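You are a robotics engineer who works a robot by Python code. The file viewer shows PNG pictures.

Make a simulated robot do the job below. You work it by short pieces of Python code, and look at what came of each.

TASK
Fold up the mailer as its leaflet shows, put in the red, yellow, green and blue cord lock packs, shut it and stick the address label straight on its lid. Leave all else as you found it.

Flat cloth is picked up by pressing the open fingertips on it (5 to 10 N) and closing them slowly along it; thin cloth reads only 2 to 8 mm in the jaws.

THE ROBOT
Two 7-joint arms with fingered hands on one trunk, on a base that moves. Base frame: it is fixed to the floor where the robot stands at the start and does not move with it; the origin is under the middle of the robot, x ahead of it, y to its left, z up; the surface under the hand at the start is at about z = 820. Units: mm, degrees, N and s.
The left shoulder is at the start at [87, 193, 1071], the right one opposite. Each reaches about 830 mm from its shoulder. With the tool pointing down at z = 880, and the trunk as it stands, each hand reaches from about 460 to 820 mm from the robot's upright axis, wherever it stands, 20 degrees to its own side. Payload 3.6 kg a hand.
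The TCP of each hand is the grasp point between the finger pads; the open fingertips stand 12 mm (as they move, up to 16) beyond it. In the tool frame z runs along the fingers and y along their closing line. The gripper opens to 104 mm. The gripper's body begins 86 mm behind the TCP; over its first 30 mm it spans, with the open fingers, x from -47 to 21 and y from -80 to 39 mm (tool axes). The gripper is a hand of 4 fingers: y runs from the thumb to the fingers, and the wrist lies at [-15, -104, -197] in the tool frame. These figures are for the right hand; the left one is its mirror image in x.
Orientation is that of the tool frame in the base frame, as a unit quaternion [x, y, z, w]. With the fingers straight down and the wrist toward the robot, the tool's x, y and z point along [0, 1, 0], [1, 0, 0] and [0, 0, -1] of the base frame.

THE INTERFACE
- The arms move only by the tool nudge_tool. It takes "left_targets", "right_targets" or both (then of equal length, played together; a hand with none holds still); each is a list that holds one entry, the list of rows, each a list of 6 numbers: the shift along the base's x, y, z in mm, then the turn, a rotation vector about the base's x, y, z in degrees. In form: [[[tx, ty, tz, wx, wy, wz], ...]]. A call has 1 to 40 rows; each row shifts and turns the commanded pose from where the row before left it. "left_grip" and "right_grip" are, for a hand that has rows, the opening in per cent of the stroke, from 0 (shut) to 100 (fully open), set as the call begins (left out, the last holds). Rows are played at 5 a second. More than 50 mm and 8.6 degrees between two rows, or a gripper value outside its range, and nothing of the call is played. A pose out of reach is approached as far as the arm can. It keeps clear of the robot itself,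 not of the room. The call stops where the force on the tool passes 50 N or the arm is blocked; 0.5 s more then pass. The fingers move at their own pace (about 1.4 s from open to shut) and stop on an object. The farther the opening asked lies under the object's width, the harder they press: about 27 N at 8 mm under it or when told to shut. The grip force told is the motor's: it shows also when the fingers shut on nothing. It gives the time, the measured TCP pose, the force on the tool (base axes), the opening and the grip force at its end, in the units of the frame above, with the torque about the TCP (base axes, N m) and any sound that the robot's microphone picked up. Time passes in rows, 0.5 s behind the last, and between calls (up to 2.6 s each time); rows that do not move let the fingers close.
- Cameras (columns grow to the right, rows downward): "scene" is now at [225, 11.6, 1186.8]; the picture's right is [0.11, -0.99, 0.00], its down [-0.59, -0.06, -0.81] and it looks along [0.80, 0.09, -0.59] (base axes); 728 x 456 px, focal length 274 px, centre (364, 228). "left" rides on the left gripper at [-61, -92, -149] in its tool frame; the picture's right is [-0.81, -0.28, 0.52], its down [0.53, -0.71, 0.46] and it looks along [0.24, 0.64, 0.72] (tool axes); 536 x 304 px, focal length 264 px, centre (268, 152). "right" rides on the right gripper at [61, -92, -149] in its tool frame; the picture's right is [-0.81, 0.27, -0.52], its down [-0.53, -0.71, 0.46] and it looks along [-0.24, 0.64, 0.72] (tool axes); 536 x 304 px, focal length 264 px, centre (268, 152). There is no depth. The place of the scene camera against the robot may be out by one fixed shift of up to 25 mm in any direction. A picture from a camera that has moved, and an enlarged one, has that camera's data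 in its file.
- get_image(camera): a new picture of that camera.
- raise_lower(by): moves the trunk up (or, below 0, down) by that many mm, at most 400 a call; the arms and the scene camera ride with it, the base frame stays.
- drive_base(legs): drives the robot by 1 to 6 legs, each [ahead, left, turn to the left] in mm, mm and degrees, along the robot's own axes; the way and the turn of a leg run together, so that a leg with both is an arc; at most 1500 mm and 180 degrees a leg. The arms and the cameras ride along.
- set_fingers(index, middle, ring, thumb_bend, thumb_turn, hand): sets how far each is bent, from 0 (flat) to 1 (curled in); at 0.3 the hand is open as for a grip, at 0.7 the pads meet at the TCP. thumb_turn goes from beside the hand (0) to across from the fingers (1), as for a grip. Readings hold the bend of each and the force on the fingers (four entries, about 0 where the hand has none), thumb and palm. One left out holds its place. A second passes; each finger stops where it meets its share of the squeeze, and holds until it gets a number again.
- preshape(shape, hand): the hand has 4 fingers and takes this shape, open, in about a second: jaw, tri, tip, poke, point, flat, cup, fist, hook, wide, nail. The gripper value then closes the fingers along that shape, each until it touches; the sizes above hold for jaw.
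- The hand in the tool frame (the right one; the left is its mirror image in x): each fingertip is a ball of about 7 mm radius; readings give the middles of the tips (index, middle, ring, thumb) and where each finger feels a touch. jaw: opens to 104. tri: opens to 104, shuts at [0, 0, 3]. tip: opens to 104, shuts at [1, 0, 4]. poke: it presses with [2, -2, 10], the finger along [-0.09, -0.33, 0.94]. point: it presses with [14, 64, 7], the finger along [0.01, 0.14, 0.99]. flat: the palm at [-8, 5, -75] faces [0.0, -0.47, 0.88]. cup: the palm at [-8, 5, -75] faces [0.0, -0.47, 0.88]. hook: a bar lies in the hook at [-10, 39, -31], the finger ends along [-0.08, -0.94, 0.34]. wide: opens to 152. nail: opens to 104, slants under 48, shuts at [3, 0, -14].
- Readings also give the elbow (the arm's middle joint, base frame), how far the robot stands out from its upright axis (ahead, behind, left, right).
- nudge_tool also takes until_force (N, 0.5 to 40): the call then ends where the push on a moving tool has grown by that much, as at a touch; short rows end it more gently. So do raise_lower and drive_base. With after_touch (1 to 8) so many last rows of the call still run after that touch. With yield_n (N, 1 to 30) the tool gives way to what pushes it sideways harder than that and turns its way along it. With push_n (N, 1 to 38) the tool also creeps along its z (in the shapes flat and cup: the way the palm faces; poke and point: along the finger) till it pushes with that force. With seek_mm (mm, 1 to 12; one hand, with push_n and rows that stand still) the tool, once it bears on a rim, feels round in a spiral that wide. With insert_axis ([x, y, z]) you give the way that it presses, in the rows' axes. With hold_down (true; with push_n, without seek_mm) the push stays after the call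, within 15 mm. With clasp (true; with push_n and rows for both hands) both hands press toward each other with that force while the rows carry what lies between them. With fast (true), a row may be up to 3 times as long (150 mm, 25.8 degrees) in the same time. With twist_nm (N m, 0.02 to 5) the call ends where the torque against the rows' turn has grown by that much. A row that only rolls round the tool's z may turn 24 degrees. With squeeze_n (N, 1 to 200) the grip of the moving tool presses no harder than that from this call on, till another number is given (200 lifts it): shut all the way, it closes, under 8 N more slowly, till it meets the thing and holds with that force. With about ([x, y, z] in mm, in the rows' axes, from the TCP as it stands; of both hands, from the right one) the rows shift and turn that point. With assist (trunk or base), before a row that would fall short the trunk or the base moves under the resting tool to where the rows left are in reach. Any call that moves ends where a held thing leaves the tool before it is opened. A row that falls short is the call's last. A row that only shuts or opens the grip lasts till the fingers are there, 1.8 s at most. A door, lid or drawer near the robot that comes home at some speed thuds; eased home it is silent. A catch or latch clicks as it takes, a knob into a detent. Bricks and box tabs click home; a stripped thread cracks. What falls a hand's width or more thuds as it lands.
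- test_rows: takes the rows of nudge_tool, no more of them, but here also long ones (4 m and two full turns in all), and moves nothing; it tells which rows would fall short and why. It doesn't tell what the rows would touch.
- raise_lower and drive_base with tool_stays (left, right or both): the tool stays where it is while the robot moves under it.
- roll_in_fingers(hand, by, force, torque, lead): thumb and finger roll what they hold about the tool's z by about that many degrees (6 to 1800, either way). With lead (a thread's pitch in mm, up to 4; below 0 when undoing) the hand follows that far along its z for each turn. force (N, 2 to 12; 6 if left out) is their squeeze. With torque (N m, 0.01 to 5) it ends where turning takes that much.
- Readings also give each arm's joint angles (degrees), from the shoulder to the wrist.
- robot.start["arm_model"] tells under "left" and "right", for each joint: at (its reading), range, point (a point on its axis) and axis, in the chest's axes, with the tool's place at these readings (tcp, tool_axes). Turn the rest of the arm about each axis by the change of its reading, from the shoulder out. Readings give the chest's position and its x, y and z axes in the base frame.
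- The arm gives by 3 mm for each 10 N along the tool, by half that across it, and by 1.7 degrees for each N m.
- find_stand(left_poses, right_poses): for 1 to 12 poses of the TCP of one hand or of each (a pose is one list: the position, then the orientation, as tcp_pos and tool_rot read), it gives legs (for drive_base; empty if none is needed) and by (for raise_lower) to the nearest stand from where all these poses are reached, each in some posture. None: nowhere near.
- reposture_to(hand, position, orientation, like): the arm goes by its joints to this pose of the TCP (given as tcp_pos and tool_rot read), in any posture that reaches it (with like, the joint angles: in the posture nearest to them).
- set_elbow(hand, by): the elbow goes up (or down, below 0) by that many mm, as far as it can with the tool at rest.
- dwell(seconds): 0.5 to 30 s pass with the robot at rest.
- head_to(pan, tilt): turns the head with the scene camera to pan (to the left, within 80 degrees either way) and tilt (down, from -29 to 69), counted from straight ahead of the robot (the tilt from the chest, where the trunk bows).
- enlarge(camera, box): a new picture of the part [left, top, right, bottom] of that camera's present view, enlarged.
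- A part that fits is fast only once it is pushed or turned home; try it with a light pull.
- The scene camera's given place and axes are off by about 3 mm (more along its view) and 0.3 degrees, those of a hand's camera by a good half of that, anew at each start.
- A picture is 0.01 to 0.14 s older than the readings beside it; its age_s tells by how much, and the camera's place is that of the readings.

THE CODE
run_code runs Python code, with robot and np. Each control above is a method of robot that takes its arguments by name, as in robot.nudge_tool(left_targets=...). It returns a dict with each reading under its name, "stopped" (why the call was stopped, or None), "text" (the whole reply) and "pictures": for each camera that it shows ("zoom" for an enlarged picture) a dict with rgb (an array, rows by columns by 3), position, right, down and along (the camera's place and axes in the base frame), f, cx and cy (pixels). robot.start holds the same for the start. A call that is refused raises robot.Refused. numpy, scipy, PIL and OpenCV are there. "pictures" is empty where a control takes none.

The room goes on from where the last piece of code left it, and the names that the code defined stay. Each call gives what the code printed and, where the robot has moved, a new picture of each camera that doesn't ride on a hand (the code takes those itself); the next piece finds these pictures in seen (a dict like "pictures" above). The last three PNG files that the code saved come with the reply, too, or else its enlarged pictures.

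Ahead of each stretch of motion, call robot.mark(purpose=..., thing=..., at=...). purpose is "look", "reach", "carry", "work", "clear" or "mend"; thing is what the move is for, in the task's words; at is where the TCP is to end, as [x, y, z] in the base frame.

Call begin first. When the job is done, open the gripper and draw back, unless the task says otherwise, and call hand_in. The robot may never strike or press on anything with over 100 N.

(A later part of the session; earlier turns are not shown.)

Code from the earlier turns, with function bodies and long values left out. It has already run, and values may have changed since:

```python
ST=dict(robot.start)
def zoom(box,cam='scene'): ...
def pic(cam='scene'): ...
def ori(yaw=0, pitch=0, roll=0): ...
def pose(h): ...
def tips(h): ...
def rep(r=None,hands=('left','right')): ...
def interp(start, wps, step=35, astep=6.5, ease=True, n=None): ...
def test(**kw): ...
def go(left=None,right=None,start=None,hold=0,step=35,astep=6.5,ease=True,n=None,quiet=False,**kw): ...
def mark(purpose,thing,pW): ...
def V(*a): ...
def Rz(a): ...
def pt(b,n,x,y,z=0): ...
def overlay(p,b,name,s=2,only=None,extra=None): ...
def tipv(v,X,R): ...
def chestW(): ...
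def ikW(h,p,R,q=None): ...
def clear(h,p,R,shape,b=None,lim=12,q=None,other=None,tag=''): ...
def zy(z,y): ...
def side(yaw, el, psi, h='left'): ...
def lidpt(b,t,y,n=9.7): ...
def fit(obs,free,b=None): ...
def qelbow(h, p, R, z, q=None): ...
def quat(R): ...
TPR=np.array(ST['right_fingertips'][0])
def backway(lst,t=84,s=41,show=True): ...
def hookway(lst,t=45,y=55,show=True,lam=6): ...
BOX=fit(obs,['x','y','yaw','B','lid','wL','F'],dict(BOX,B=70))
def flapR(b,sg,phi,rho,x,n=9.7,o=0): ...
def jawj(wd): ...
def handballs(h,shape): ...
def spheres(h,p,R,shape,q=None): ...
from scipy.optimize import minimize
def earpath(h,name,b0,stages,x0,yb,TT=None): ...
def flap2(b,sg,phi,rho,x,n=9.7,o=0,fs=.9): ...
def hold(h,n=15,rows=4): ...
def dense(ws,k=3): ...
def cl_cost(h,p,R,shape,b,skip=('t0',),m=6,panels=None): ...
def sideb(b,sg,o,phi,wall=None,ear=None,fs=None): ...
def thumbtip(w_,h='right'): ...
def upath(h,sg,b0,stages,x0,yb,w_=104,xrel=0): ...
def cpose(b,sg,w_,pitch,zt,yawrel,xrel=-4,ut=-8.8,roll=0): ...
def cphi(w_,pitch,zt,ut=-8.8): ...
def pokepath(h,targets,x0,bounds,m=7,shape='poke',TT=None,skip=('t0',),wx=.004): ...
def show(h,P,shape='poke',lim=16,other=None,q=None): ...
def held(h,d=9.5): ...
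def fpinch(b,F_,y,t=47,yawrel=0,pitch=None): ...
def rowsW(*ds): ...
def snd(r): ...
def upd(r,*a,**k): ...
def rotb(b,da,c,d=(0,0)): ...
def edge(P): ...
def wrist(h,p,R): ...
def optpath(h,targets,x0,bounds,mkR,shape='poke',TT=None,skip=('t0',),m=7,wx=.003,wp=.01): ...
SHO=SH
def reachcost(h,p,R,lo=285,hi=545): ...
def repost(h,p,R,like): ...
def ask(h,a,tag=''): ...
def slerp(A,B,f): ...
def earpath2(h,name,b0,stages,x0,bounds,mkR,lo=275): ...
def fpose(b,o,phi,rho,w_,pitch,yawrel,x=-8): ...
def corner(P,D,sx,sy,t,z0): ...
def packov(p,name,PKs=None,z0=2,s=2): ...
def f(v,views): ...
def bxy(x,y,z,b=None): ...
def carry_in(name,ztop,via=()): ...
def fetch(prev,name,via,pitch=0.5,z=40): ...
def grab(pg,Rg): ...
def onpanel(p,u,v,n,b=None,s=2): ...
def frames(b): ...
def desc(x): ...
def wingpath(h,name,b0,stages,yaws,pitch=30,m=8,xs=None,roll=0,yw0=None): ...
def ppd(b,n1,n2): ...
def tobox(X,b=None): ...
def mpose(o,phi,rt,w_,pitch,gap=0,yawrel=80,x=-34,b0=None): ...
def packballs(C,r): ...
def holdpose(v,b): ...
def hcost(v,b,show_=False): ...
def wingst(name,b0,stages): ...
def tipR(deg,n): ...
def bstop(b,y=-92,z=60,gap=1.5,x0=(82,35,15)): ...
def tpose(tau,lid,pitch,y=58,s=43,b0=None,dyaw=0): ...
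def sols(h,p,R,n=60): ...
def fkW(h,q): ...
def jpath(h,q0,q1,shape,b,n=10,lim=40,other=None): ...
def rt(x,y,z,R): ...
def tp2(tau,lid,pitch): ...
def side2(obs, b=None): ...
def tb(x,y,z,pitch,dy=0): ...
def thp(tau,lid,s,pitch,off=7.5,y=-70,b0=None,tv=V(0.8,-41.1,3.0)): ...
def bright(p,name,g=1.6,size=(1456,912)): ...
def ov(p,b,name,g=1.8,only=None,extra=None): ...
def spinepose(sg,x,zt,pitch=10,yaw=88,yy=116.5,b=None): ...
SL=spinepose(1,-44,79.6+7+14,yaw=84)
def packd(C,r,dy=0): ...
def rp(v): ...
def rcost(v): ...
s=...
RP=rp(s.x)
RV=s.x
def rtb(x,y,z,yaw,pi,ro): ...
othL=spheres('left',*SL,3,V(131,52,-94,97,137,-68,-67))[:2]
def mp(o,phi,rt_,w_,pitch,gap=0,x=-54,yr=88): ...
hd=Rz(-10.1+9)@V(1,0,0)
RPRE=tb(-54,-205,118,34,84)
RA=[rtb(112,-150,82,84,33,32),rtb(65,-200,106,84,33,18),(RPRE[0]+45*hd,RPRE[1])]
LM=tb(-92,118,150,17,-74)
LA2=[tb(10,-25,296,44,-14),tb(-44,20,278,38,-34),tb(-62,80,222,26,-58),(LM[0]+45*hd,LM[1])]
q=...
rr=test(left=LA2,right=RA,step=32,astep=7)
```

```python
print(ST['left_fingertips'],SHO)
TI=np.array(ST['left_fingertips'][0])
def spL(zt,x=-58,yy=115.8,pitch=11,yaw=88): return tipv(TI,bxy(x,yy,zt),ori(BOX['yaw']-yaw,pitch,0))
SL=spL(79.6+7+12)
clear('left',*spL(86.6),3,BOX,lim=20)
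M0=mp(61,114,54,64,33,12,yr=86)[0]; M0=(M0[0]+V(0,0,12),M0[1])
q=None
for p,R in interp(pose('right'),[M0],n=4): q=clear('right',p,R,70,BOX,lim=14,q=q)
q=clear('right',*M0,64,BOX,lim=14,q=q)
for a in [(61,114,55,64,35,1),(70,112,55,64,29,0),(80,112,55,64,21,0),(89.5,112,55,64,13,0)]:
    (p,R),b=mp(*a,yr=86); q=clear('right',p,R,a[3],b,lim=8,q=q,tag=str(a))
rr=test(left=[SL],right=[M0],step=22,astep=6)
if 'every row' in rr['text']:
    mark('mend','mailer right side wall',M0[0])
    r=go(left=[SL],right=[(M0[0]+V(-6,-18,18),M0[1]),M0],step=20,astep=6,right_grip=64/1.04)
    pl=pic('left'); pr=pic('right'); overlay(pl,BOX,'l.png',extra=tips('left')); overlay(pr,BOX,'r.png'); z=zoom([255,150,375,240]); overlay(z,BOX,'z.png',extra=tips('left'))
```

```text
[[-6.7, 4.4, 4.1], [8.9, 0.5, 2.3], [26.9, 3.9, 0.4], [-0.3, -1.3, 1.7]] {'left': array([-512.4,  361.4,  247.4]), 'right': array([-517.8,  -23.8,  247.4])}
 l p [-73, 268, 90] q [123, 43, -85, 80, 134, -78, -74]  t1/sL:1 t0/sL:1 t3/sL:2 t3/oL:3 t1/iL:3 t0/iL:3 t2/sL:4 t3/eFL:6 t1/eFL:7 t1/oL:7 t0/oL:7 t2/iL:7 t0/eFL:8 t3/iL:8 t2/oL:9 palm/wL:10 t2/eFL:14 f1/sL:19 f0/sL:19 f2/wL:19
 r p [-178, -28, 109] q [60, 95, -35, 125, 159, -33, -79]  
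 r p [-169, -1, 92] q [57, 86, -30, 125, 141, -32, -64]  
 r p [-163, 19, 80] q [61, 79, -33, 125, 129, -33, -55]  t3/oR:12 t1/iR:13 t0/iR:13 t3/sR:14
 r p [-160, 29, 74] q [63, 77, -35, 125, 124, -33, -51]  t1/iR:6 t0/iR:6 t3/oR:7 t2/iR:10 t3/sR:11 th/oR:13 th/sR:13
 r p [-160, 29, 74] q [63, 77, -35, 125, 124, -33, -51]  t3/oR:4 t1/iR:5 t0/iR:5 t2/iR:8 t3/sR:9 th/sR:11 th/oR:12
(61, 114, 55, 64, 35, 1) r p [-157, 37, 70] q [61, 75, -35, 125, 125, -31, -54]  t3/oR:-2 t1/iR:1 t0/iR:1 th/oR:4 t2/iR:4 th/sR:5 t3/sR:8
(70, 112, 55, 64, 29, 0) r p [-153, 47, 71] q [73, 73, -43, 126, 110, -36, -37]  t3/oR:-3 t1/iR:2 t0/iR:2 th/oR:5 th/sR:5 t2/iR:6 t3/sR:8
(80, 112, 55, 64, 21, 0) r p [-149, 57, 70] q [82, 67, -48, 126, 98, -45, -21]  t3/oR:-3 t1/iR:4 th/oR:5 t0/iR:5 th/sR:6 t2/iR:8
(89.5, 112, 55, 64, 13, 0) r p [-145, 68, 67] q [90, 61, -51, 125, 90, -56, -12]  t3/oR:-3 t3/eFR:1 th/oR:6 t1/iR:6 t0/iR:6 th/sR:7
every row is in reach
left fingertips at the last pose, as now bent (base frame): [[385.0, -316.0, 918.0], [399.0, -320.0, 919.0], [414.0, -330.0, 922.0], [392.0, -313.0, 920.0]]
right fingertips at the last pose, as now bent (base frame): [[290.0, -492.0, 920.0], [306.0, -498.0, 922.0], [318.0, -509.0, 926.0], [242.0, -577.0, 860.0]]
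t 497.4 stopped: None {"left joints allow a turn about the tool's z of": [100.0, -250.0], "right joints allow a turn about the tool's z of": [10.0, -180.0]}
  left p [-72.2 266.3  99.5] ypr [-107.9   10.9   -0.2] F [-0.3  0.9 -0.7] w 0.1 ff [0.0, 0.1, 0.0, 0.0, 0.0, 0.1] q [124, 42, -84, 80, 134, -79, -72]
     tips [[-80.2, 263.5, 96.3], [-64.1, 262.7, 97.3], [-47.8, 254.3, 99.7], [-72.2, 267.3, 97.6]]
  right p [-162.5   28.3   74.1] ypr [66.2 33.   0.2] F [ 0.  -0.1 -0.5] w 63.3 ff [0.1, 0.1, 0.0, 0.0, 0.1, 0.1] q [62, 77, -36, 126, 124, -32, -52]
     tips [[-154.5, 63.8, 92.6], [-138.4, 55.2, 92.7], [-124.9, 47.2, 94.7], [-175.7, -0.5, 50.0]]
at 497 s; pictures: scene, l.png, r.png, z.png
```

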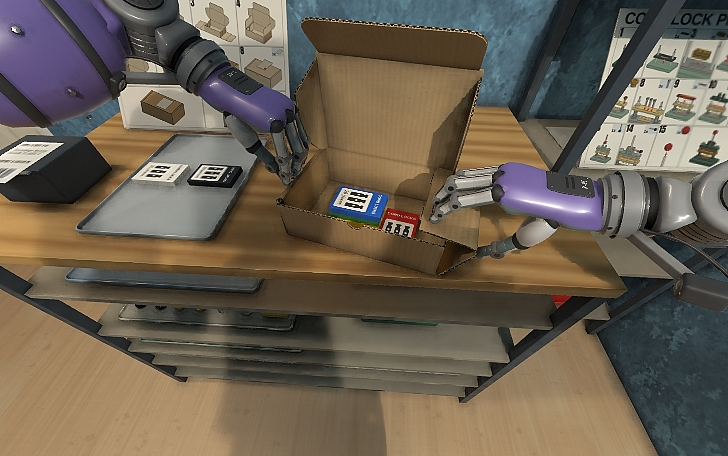

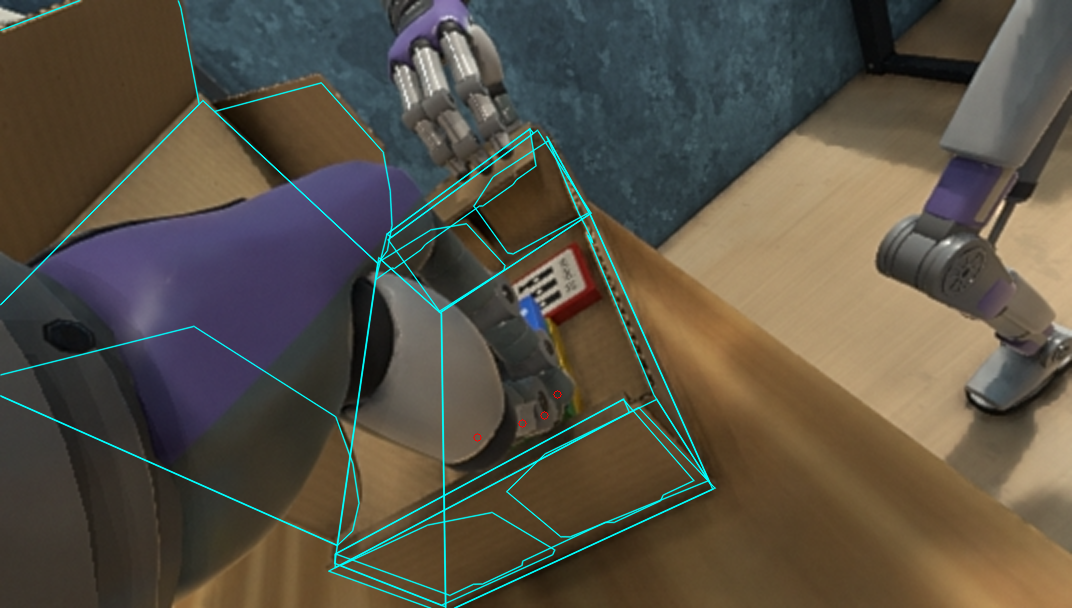

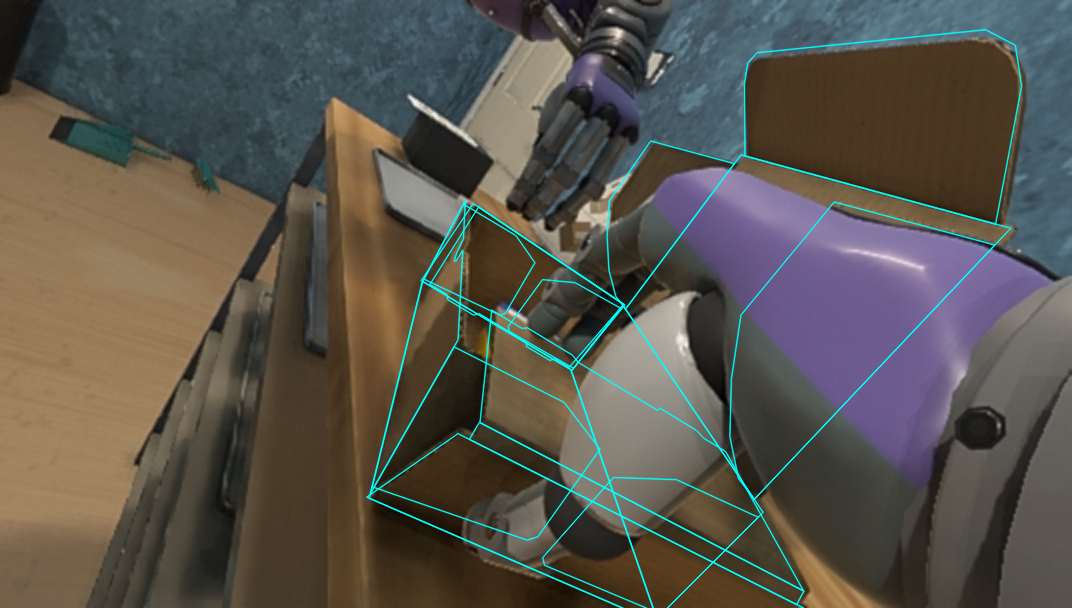

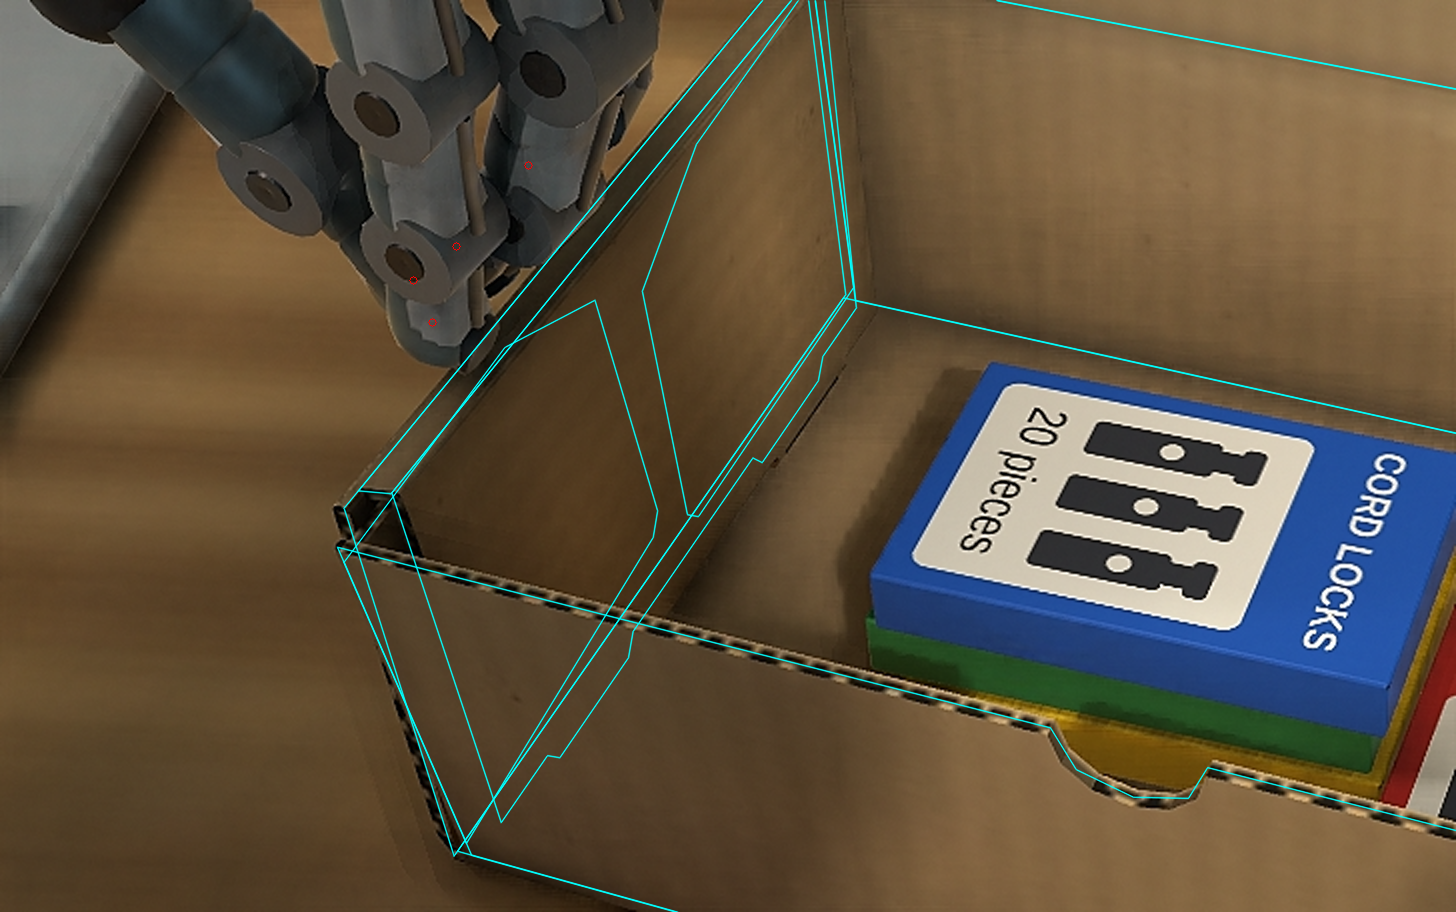

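```python
zb0=zoom([312,180,342,204]); bright(zb0,'a.png',2.2)
print([np.round(tobox(t),1) for t in tips('left')])
T=spL(82,yy=117)
mark('mend','mailer left tabs',spL(86)[0])
r=go(left=[spL(90,yy=117),T],step=3,ease=False,until_force=6); print(r.get('left_touch'),[np.round(tobox(t),1) for t in tips('left')])
r=hold('left',20,5); print(r.get('left_touch'),[np.round(tobox(t),1) for t in tips('left')])
zb=zoom([312,180,342,204]); bright(zb,'b.png',2.2); z=zoom([255,150,375,240]); bright(z,'z.png',1.5)
```

```text
[array([-56.3, 114.5,  96.3]), array([-40.8, 119.2,  97.3]), array([-22.7, 116.8,  99.7]), array([-50.1, 120.7,  97.6])]
t 499.0 stopped: None {"left joints allow a turn about the tool's z of": [100.0, -250.0]}
  left p [-73.1 269.3  87.8] ypr [-107.7   10.7    0.4] F [-0.4  0.   4.1] w 0.1 ff [0.1, 0.0, 0.0, 0.0, 0.1, 0.0] q [123, 43, -85, 80, 134, -78, -74]
     tips [[-81.0, 266.5, 84.5], [-64.9, 265.7, 85.7], [-48.7, 257.4, 88.3], [-73.1, 270.3, 85.9]]
None [array([-58. , 117. ,  84.5]), array([-42.6, 121.7,  85.7]), array([-24.5, 119.4,  88.3]), array([-51.9, 123.3,  85.9])]
SOUND ['heard: click, click']
t 500.2 stopped: None {'left_mean force': [-0.27, 0.33, 15.39], 'left_still pressing with': 20, 'right_mean force': [-0.04, -0.11, 0.04], "left joints allow a turn about the tool's z of": [110.0, -250.0], 'heard': 'click, click'}
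  left p [-73.6 267.3  87.5] ypr [-107.7   11.3    0.4] F [ 1.1  0.7 19.5] w 0.1 ff [0.0, 0.0, 0.1, 0.1, 0.0, 0.0] q [122, 43, -84, 80, 134, -78, -74]
     tips [[-80.9, 265.6, 84.6], [-65.5, 263.2, 85.9], [-49.2, 255.4, 88.1], [-73.6, 268.3, 85.6]]
None [array([-57.6, 116.2,  84.6]), array([-42.3, 119.2,  85.9]), array([-24.3, 117.3,  88.1]), array([-51.7, 121.2,  85.6])]
at 500 s; pictures: scene, a.png, b.png, z.png
```

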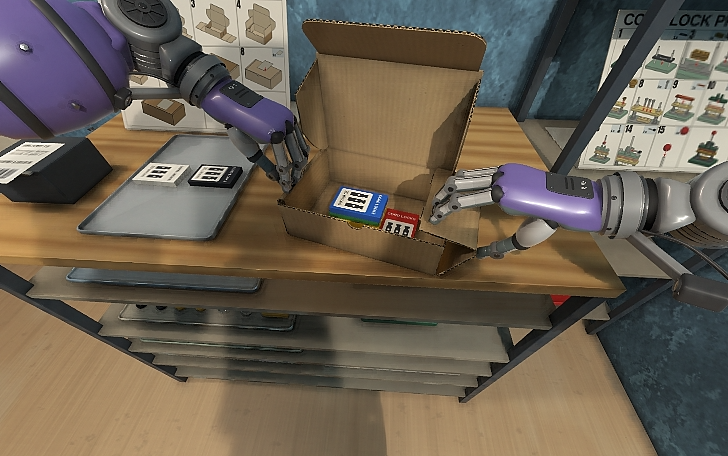

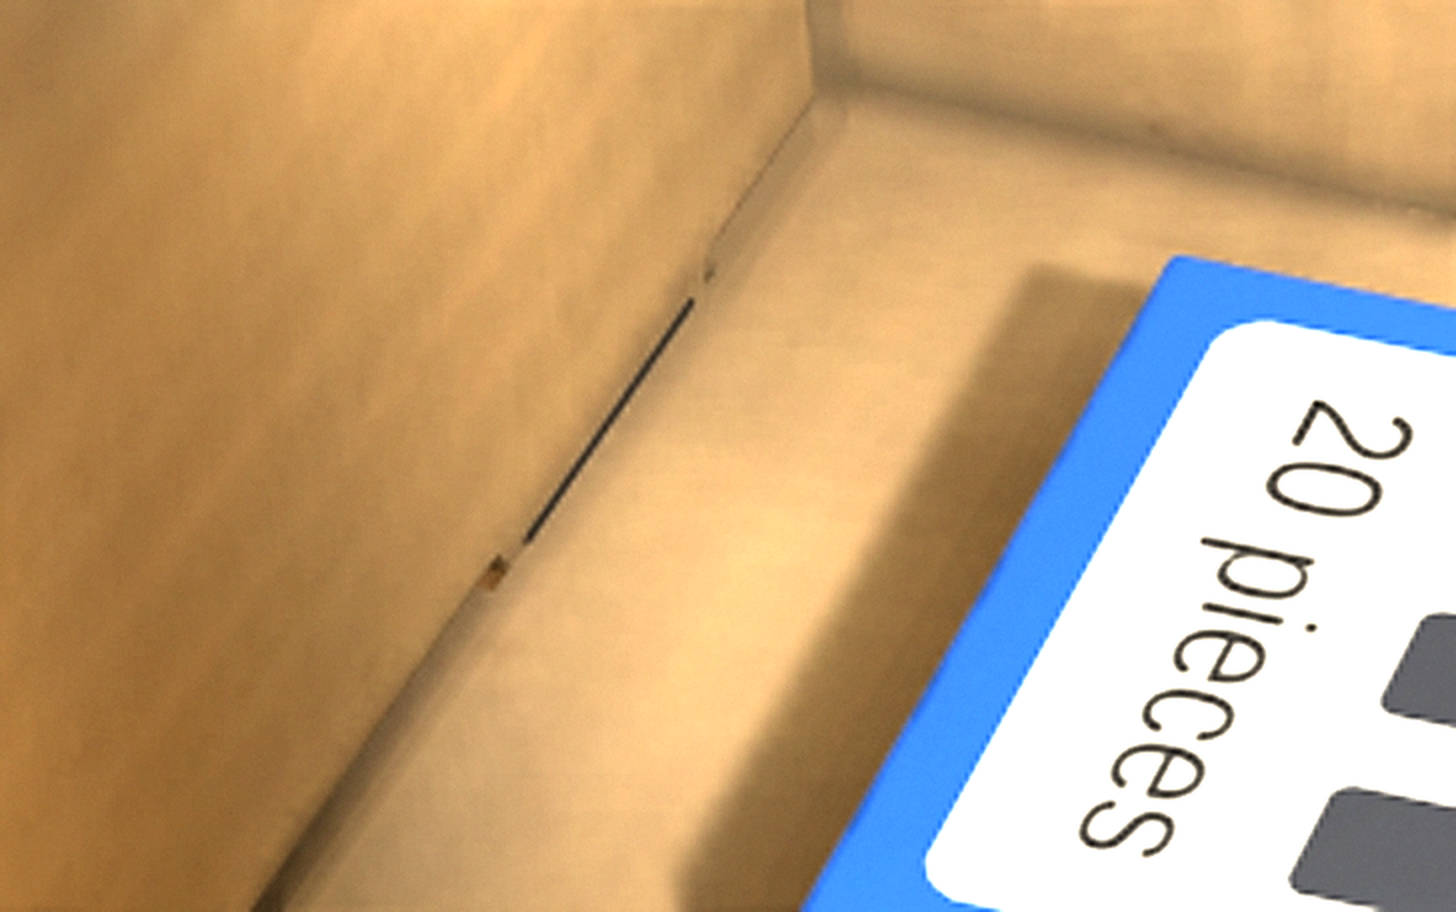

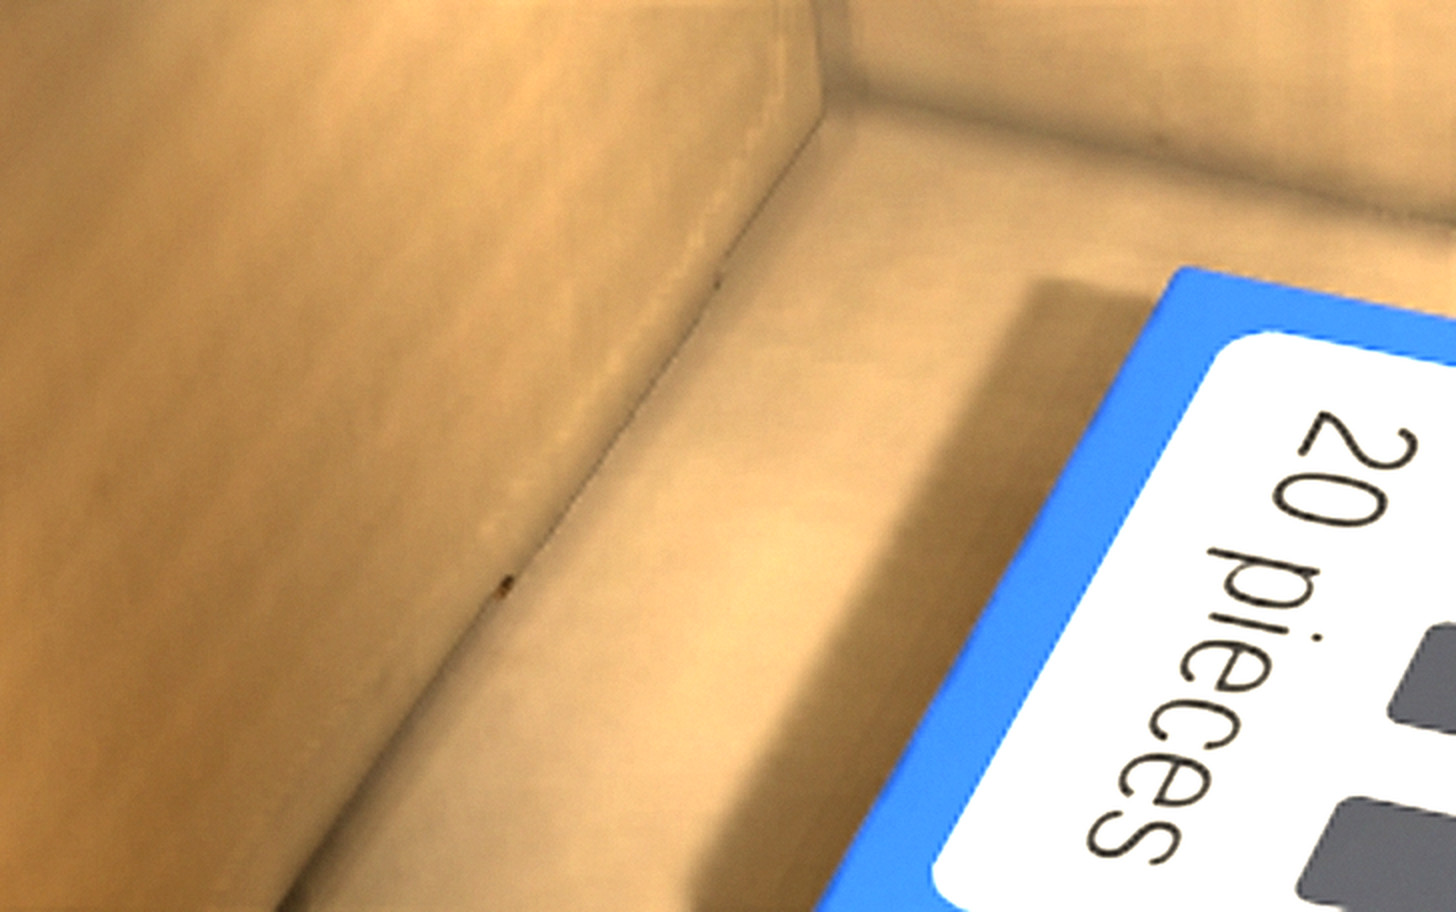

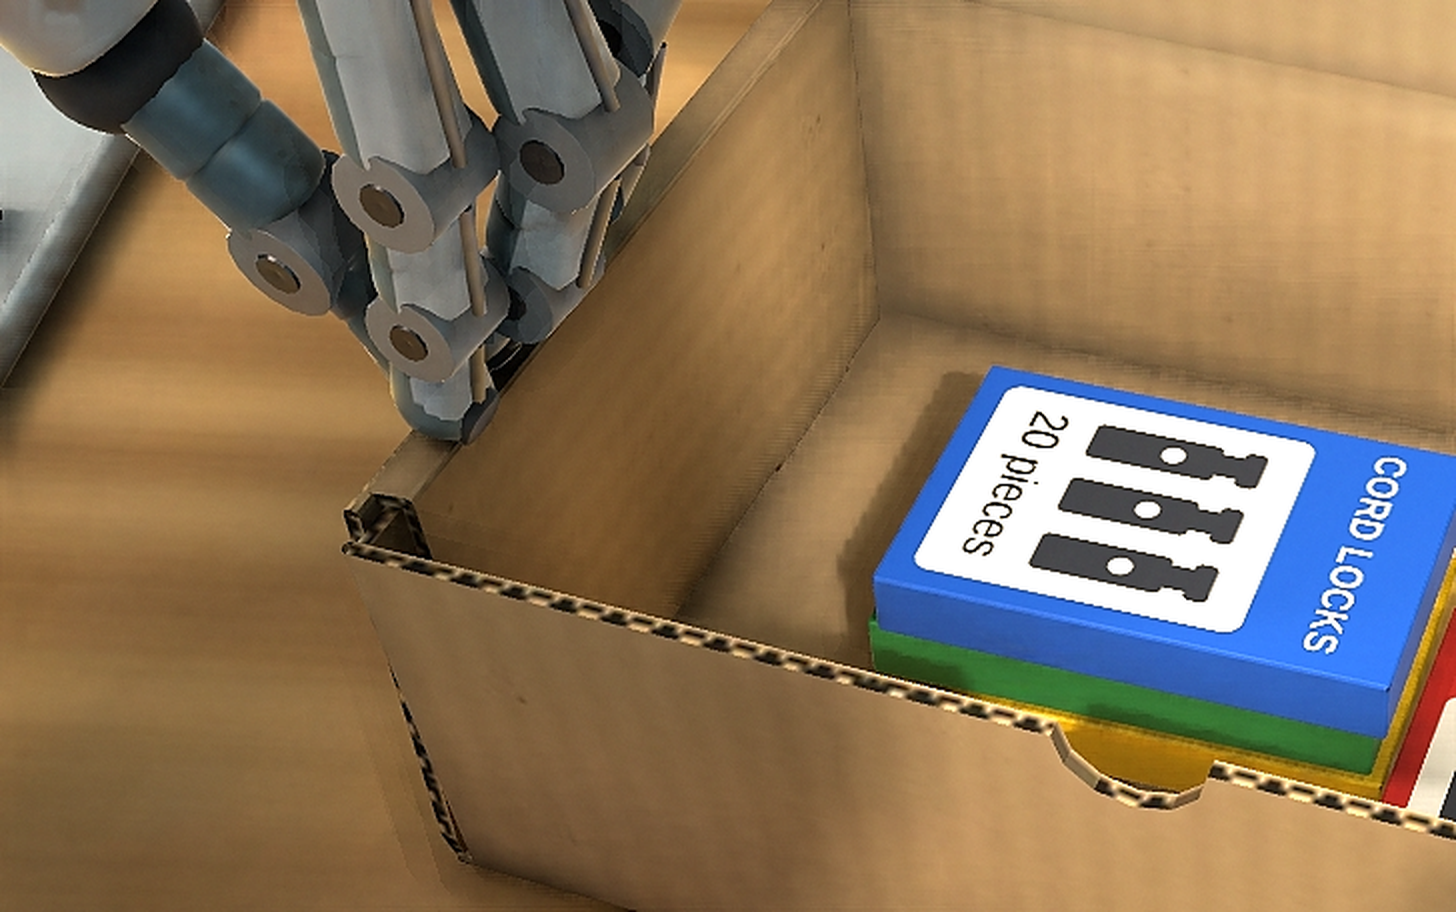

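```python
BOX.update(sL=90,iL=90)
MS=[(61,114,55,64,34,2),(70,112,55,64,28,0),(80,112,55,64,20,0),(88.5,112,55,64,12,0)]
MP=[mp(*a,yr=87)[0] for a in MS]
mark('mend','mailer right side wall',MP[-1][0])
r=go(right=MP,step=7,astep=3.5,ease=False,until_force=9,hold=1); print(r.get('right_touch')); rep(None,['left'])
bb=mp(*MS[-1])[1]
Zb=zoom([360,110,560,290]); overlay(Zb,bb,'o.png',only=['wR','F','oR','iR'])
R0=pic('right'); overlay(R0,bb,'r.png',only=['wR','oR','iR'])
L0=zoom([150,10,330,170],'left'); ov(L0,bb,'l.png',g=1.5,only=['wR','oR','iR'])
```

```text
t 502.9 stopped: None {'left_still pressing with': 20, 'right_touch': [None, None, None, [0.0, -35.8, 3.9]], "right joints allow a turn about the tool's z of": [150.0, -180.0]}
  right p [-145.5   67.    67. ] ypr [67.5 11.8  0.2] F [-0.2 -0.8  0.1] w 66.7 ff [0.0, 0.0, 0.0, 0.0, 1.4, 0.0] q [89, 59, -50, 123, 90, -59, -13]
     tips [[-136.6, 106.6, 71.3], [-120.3, 98.4, 71.8], [-106.3, 91.6, 74.4], [-161.1, 27.9, 54.8]]
[None, None, None, [0.0, -35.8, 3.9]]
  left p [-73.6 267.1  87.3] ypr [-107.7   11.4    0.6] F [-0.2  0.9 20.1] w 0.1 ff [0.0, 0.1, 0.0, 0.0, 0.0, 0.0] q [122, 43, -84, 80, 134, -78, -74]
     tips [[-80.8, 265.4, 84.4], [-65.4, 263.0, 85.7], [-49.1, 255.2, 88.0], [-73.6, 268.1, 85.4]]
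at 503 s; pictures: scene, o.png, r.png, l.png
```

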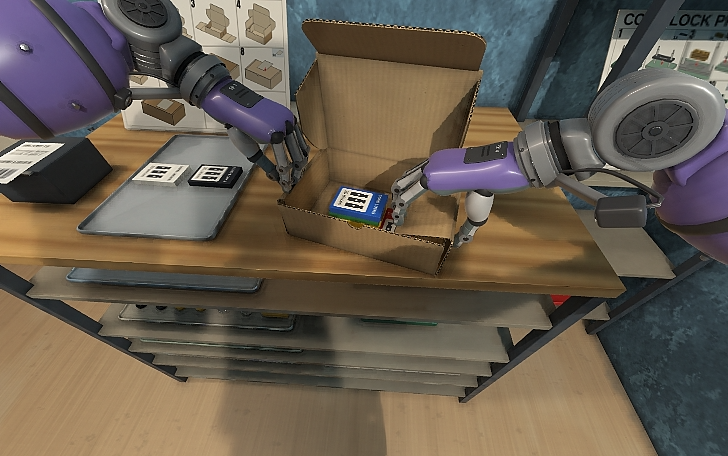

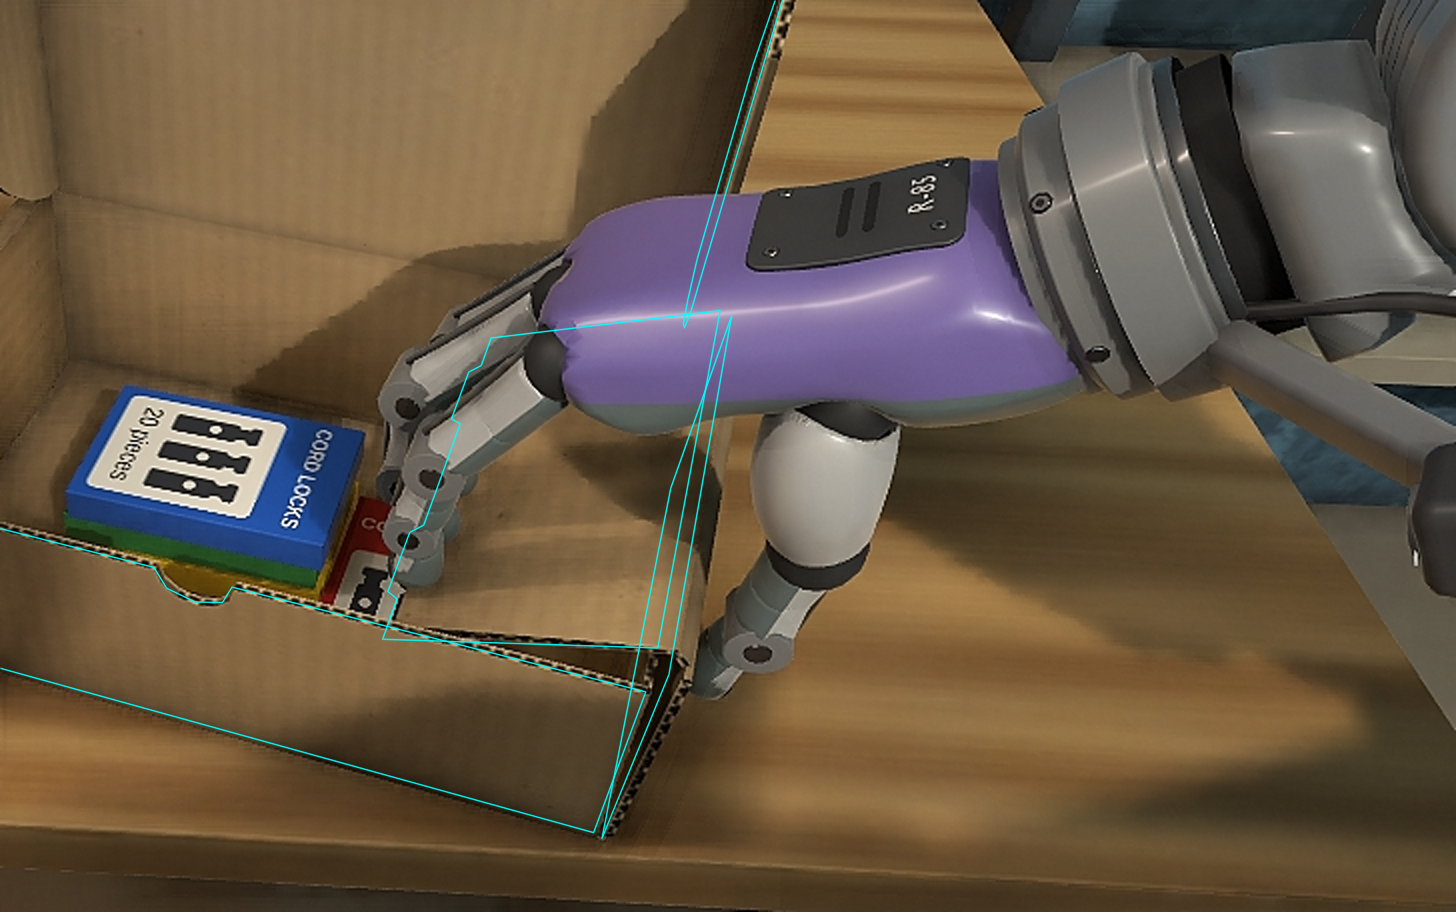

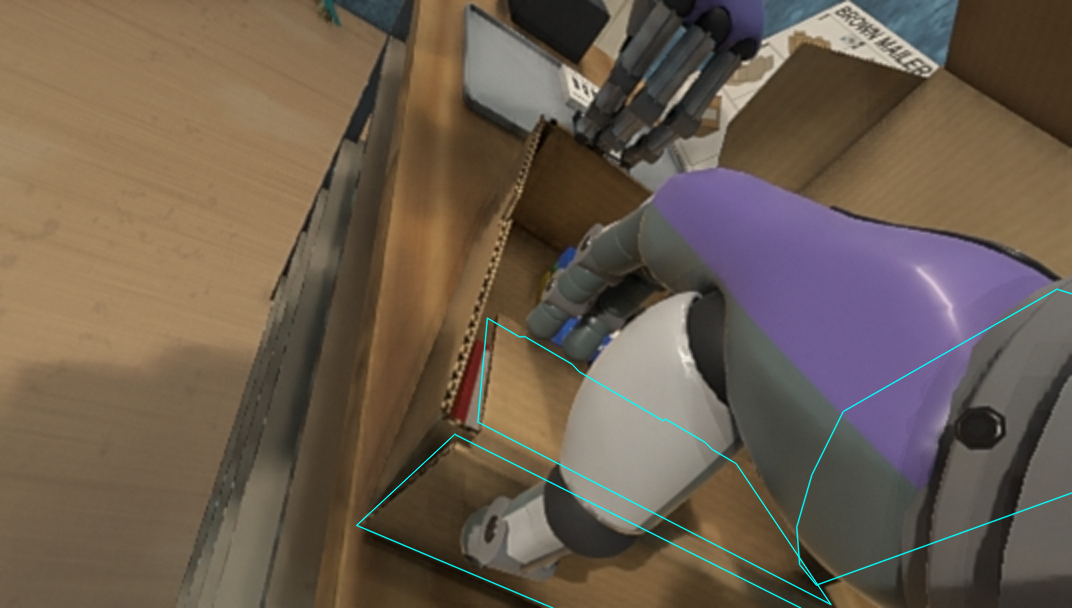

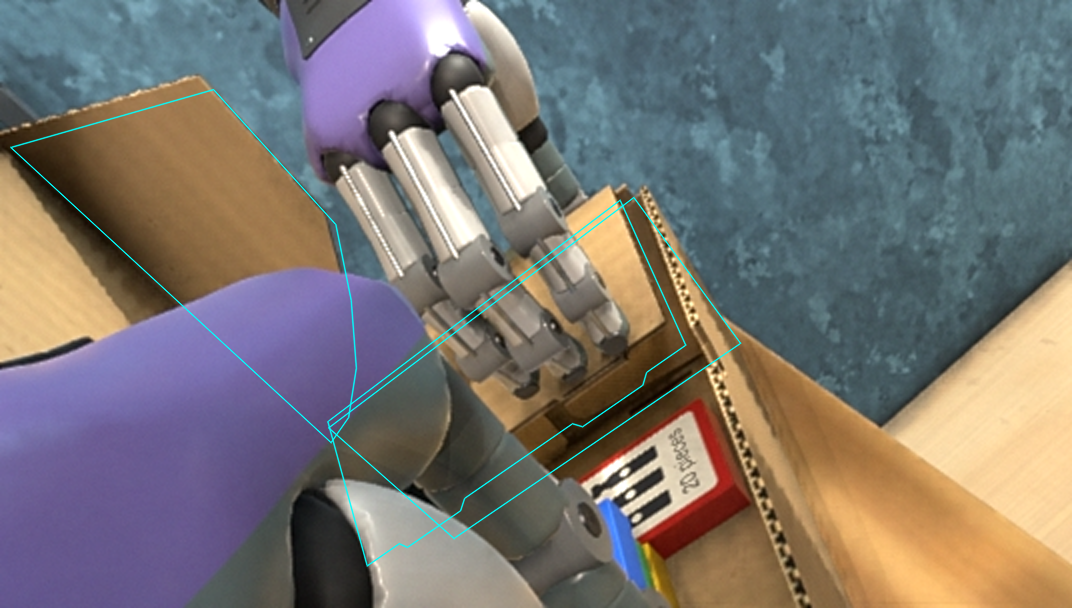

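```python
b=fit([(Zb,606,836,'oR',-77.4,0),(Zb,654,694,'F',-75.2,-118.6),(Zb,157,567,'F',-75.2,11),(Zb,236,589,'F',-75.2,-11),(Zb,682,664,'oR',-77.4,-75.8),(Zb,57,188,'B',75.2,112),(R0,455,443,'oR',-77.4,-75.8),(R0,357,526,'oR',-77.4,0),(R0,446,416,'F',-75.2,-118.6)],['x','y','yaw','oR','F'],bb)
BOX.update({k:b[k] for k in('x','y','yaw','F')}); print(tobox(tips('right')[3]))
r=go(right=[mp(89.5,122,55,56,6,-1.5,yr=88)[0]],n=3,ease=False,right_grip=54/1.04,squeeze_n=25); print(r.get('right_touch'))
for a in [(89.5,140,47,42,6),(89.5,155,39,30,7)]:
    if r['stopped'] or max(ST['right_finger forces'])>8: break
    r=go(right=[mp(*a,-2,yr=88)[0]],n=3,ease=False,right_grip=a[3]/1.04); print(r.get('right_touch'))
bb=mp(89.5,155,39,30,7)[1]
Zb=zoom([360,130,540,290]); overlay(Zb,bb,'o.png',only=['F','oR','iR'])
L0=zoom([170,30,330,170],'left'); bright(L0,'l.png',1.7,(1340,760))
```

```text
{'x': -65.1, 'y': 135.2, 'yaw': -19.9, 'oR': 87.3, 'F': 83.7} res mm [0.0, 1.2, 0.3, 0.7, 2.7, 0.5, 0.4, 1.3, 2.6]
[ -53.8 -133.6   54.8]
t 504.7 stopped: None {'left_still pressing with': 20, 'right_touch': [None, [-16.6, 39.4, 12.5], None, [1.6, -31.5, 3.5]], "right joints allow a turn about the tool's z of": [150.0, -180.0]}
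  right p [-145.4   66.3   62.4] ypr [68.1  6.2 -0.4] F [-1.3 -0.6  0.5] w 66.8 ff [0.0, 0.3, 0.0, 0.1, 0.9, 0.1] q [93, 56, -52, 122, 88, -65, -11]
     tips [[-136.9, 106.2, 62.7], [-120.4, 98.3, 63.6], [-106.3, 91.9, 66.3], [-160.1, 30.6, 53.5]]
[None, [-16.6, 39.4, 12.5], None, [1.6, -31.5, 3.5]]
t 505.8 stopped: None {'left_still pressing with': 20, 'right_touch': [None, [-13.9, 37.9, 12.0], None, None], "right joints allow a turn about the tool's z of": [150.0, -180.0]}
  right p [-149.1   58.9   53.2] ypr [68.1  6.1 -0.1] F [1.  0.5 0.2] w 64.8 ff [0.3, 0.8, 0.0, 0.0, 0.0, 0.0] q [91, 58, -52, 123, 88, -64, -12]
     tips [[-140.7, 98.8, 53.5], [-123.6, 92.6, 52.7], [-110.1, 84.5, 56.9], [-163.8, 21.9, 45.4]]
[None, [-13.9, 37.9, 12.0], None, None]
t 506.9 stopped: None {'left_still pressing with': 20, 'right_touch': [[6.2, 28.4, 7.7], None, None, [-0.4, -19.1, 2.3]], "right joints allow a turn about the tool's z of": [150.0, -180.0]}
  right p [-151.    54.    44.3] ypr [68.1  6.6 -0.1] F [-0.1  0.8  0.7] w 47.8 ff [1.5, 0.0, 0.0, 0.0, 0.7, 0.0] q [90, 60, -54, 123, 89, -61, -14]
     tips [[-144.6, 87.0, 42.0], [-127.5, 83.9, 44.4], [-113.8, 71.8, 47.5], [-160.4, 30.8, 38.4]]
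[[6.2, 28.4, 7.7], None, None, [-0.4, -19.1, 2.3]]
at 508 s; pictures: scene, o.png, l.png
```

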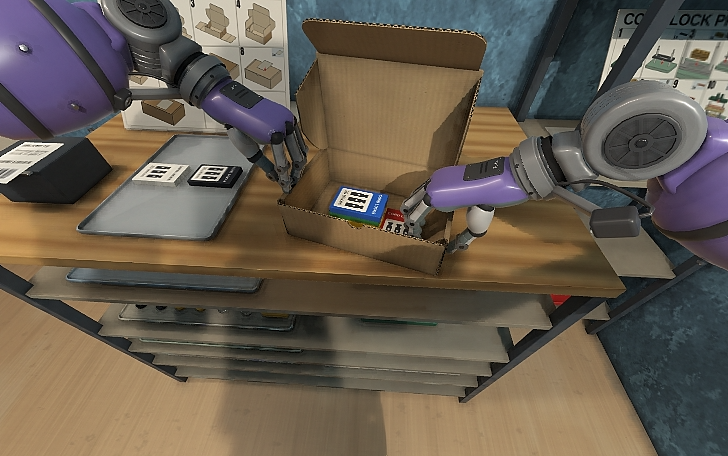

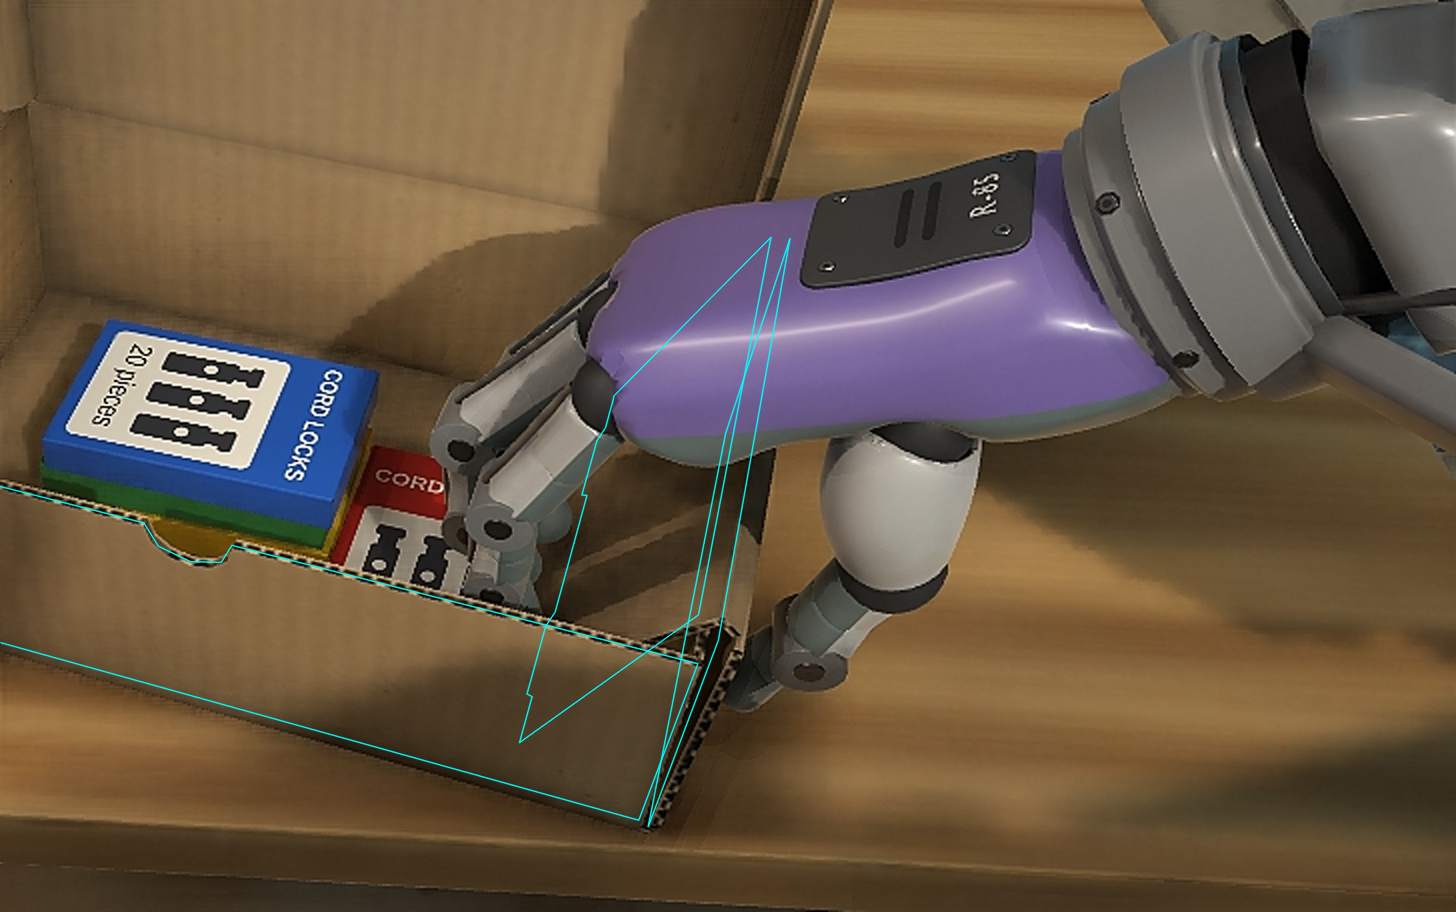

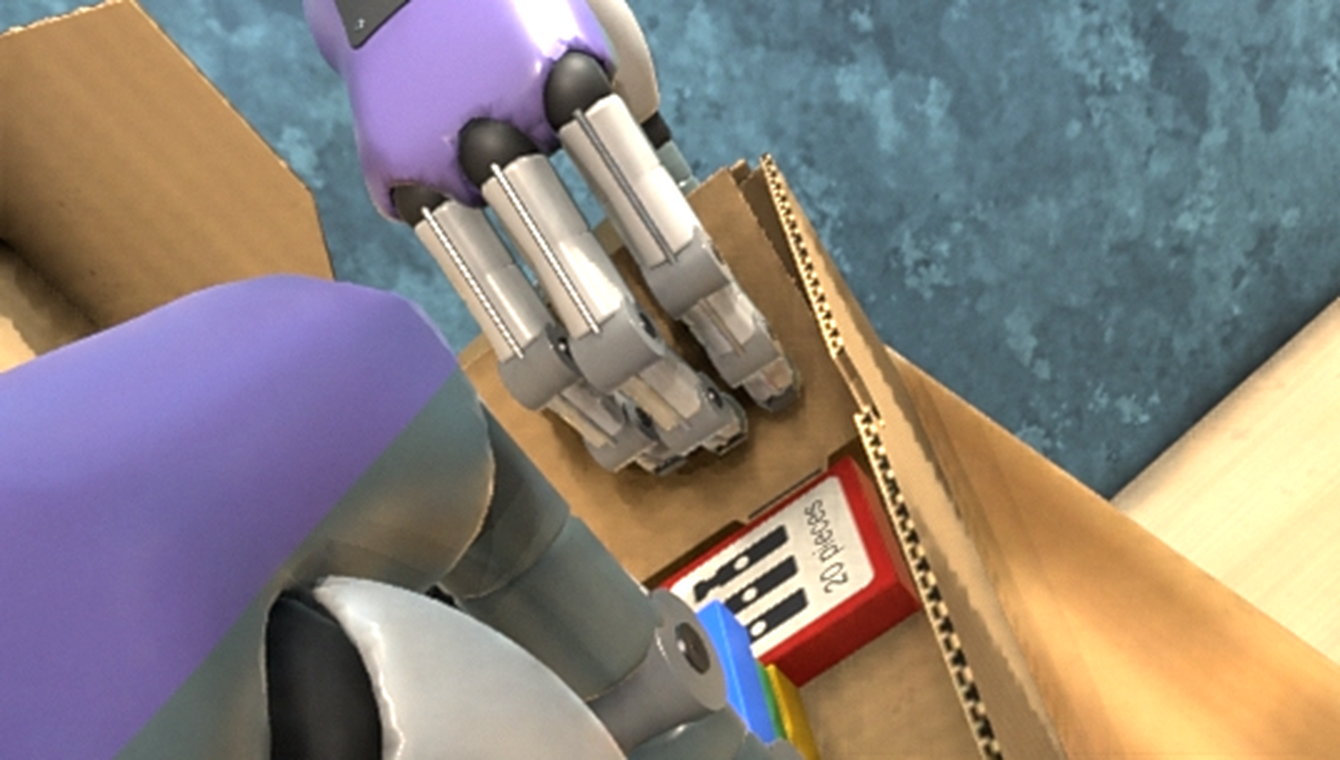

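```python
print(ST['right_fingertips'],ST['right_bend'],tobox(pose('right')[0]))
T=tb(-53,-114,36,7,88)
r=go(right=[T],n=5,ease=False,right_grip=0,squeeze_n=25,hold=3); print(r.get('right_touch'),[np.round(tobox(t),1) for t in tips('right')])
bb=dict(BOX,oR=90,sR=80,iR=100)
Zb=zoom([360,130,540,290]); overlay(Zb,bb,'o.png',only=['F','oR','iR'])
L0=zoom([200,60,320,150],'left'); bright(L0,'l.png',2.0,(1340,760))
```

```text
[[6.4, 32.5, 6.0], [-10.7, 36.3, 4.1], [-27.9, 30.5, 0.3], [0.0, -25.6, 3.0]] [0.5, 0.47, 0.52, 0.53, 1.0] [ -53.2 -105.6   44.3]
t 509.8 stopped: None {'left_mean force': [0.54, 5.35, 19.51], 'left_still pressing with': 20, 'left_touch': [[-5.8, 1.8, 6.3], None, None, None], 'right_mean force': [-4.78, -7.03, 5.37], 'right_touch': [[7.0, 6.8, 1.8], [-11.4, 8.4, 0.7], [-28.6, 8.4, -2.0], [1.5, -2.6, 1.3]], "right joints allow a turn about the tool's z of": [150.0, -180.0]}
  right p [-154.2   42.3   38.3] ypr [68.1  6.9  0. ] F [-3.2 -7.7  5.6] w 15.0 ff [9.5, 2.3, 1.3, 0.0, 21.4, 0.0] q [88, 62, -53, 123, 90, -60, -16]
     tips [[-156.3, 55.0, 36.1], [-139.2, 50.6, 37.6], [-123.6, 46.1, 40.9], [-157.3, 36.0, 37.2]]
[[7.0, 6.8, 1.8], [-11.4, 8.4, 0.7], [-28.6, 8.4, -2.0], [1.5, -2.6, 1.3]] [array([ -58.5, -106.4,   36.1]), array([ -40.9, -104.8,   37.6]), array([ -24.7, -103.7,   40.9]), array([ -52.9, -124.7,   37.2])]
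at 510 s; pictures: scene, o.png, l.png
```

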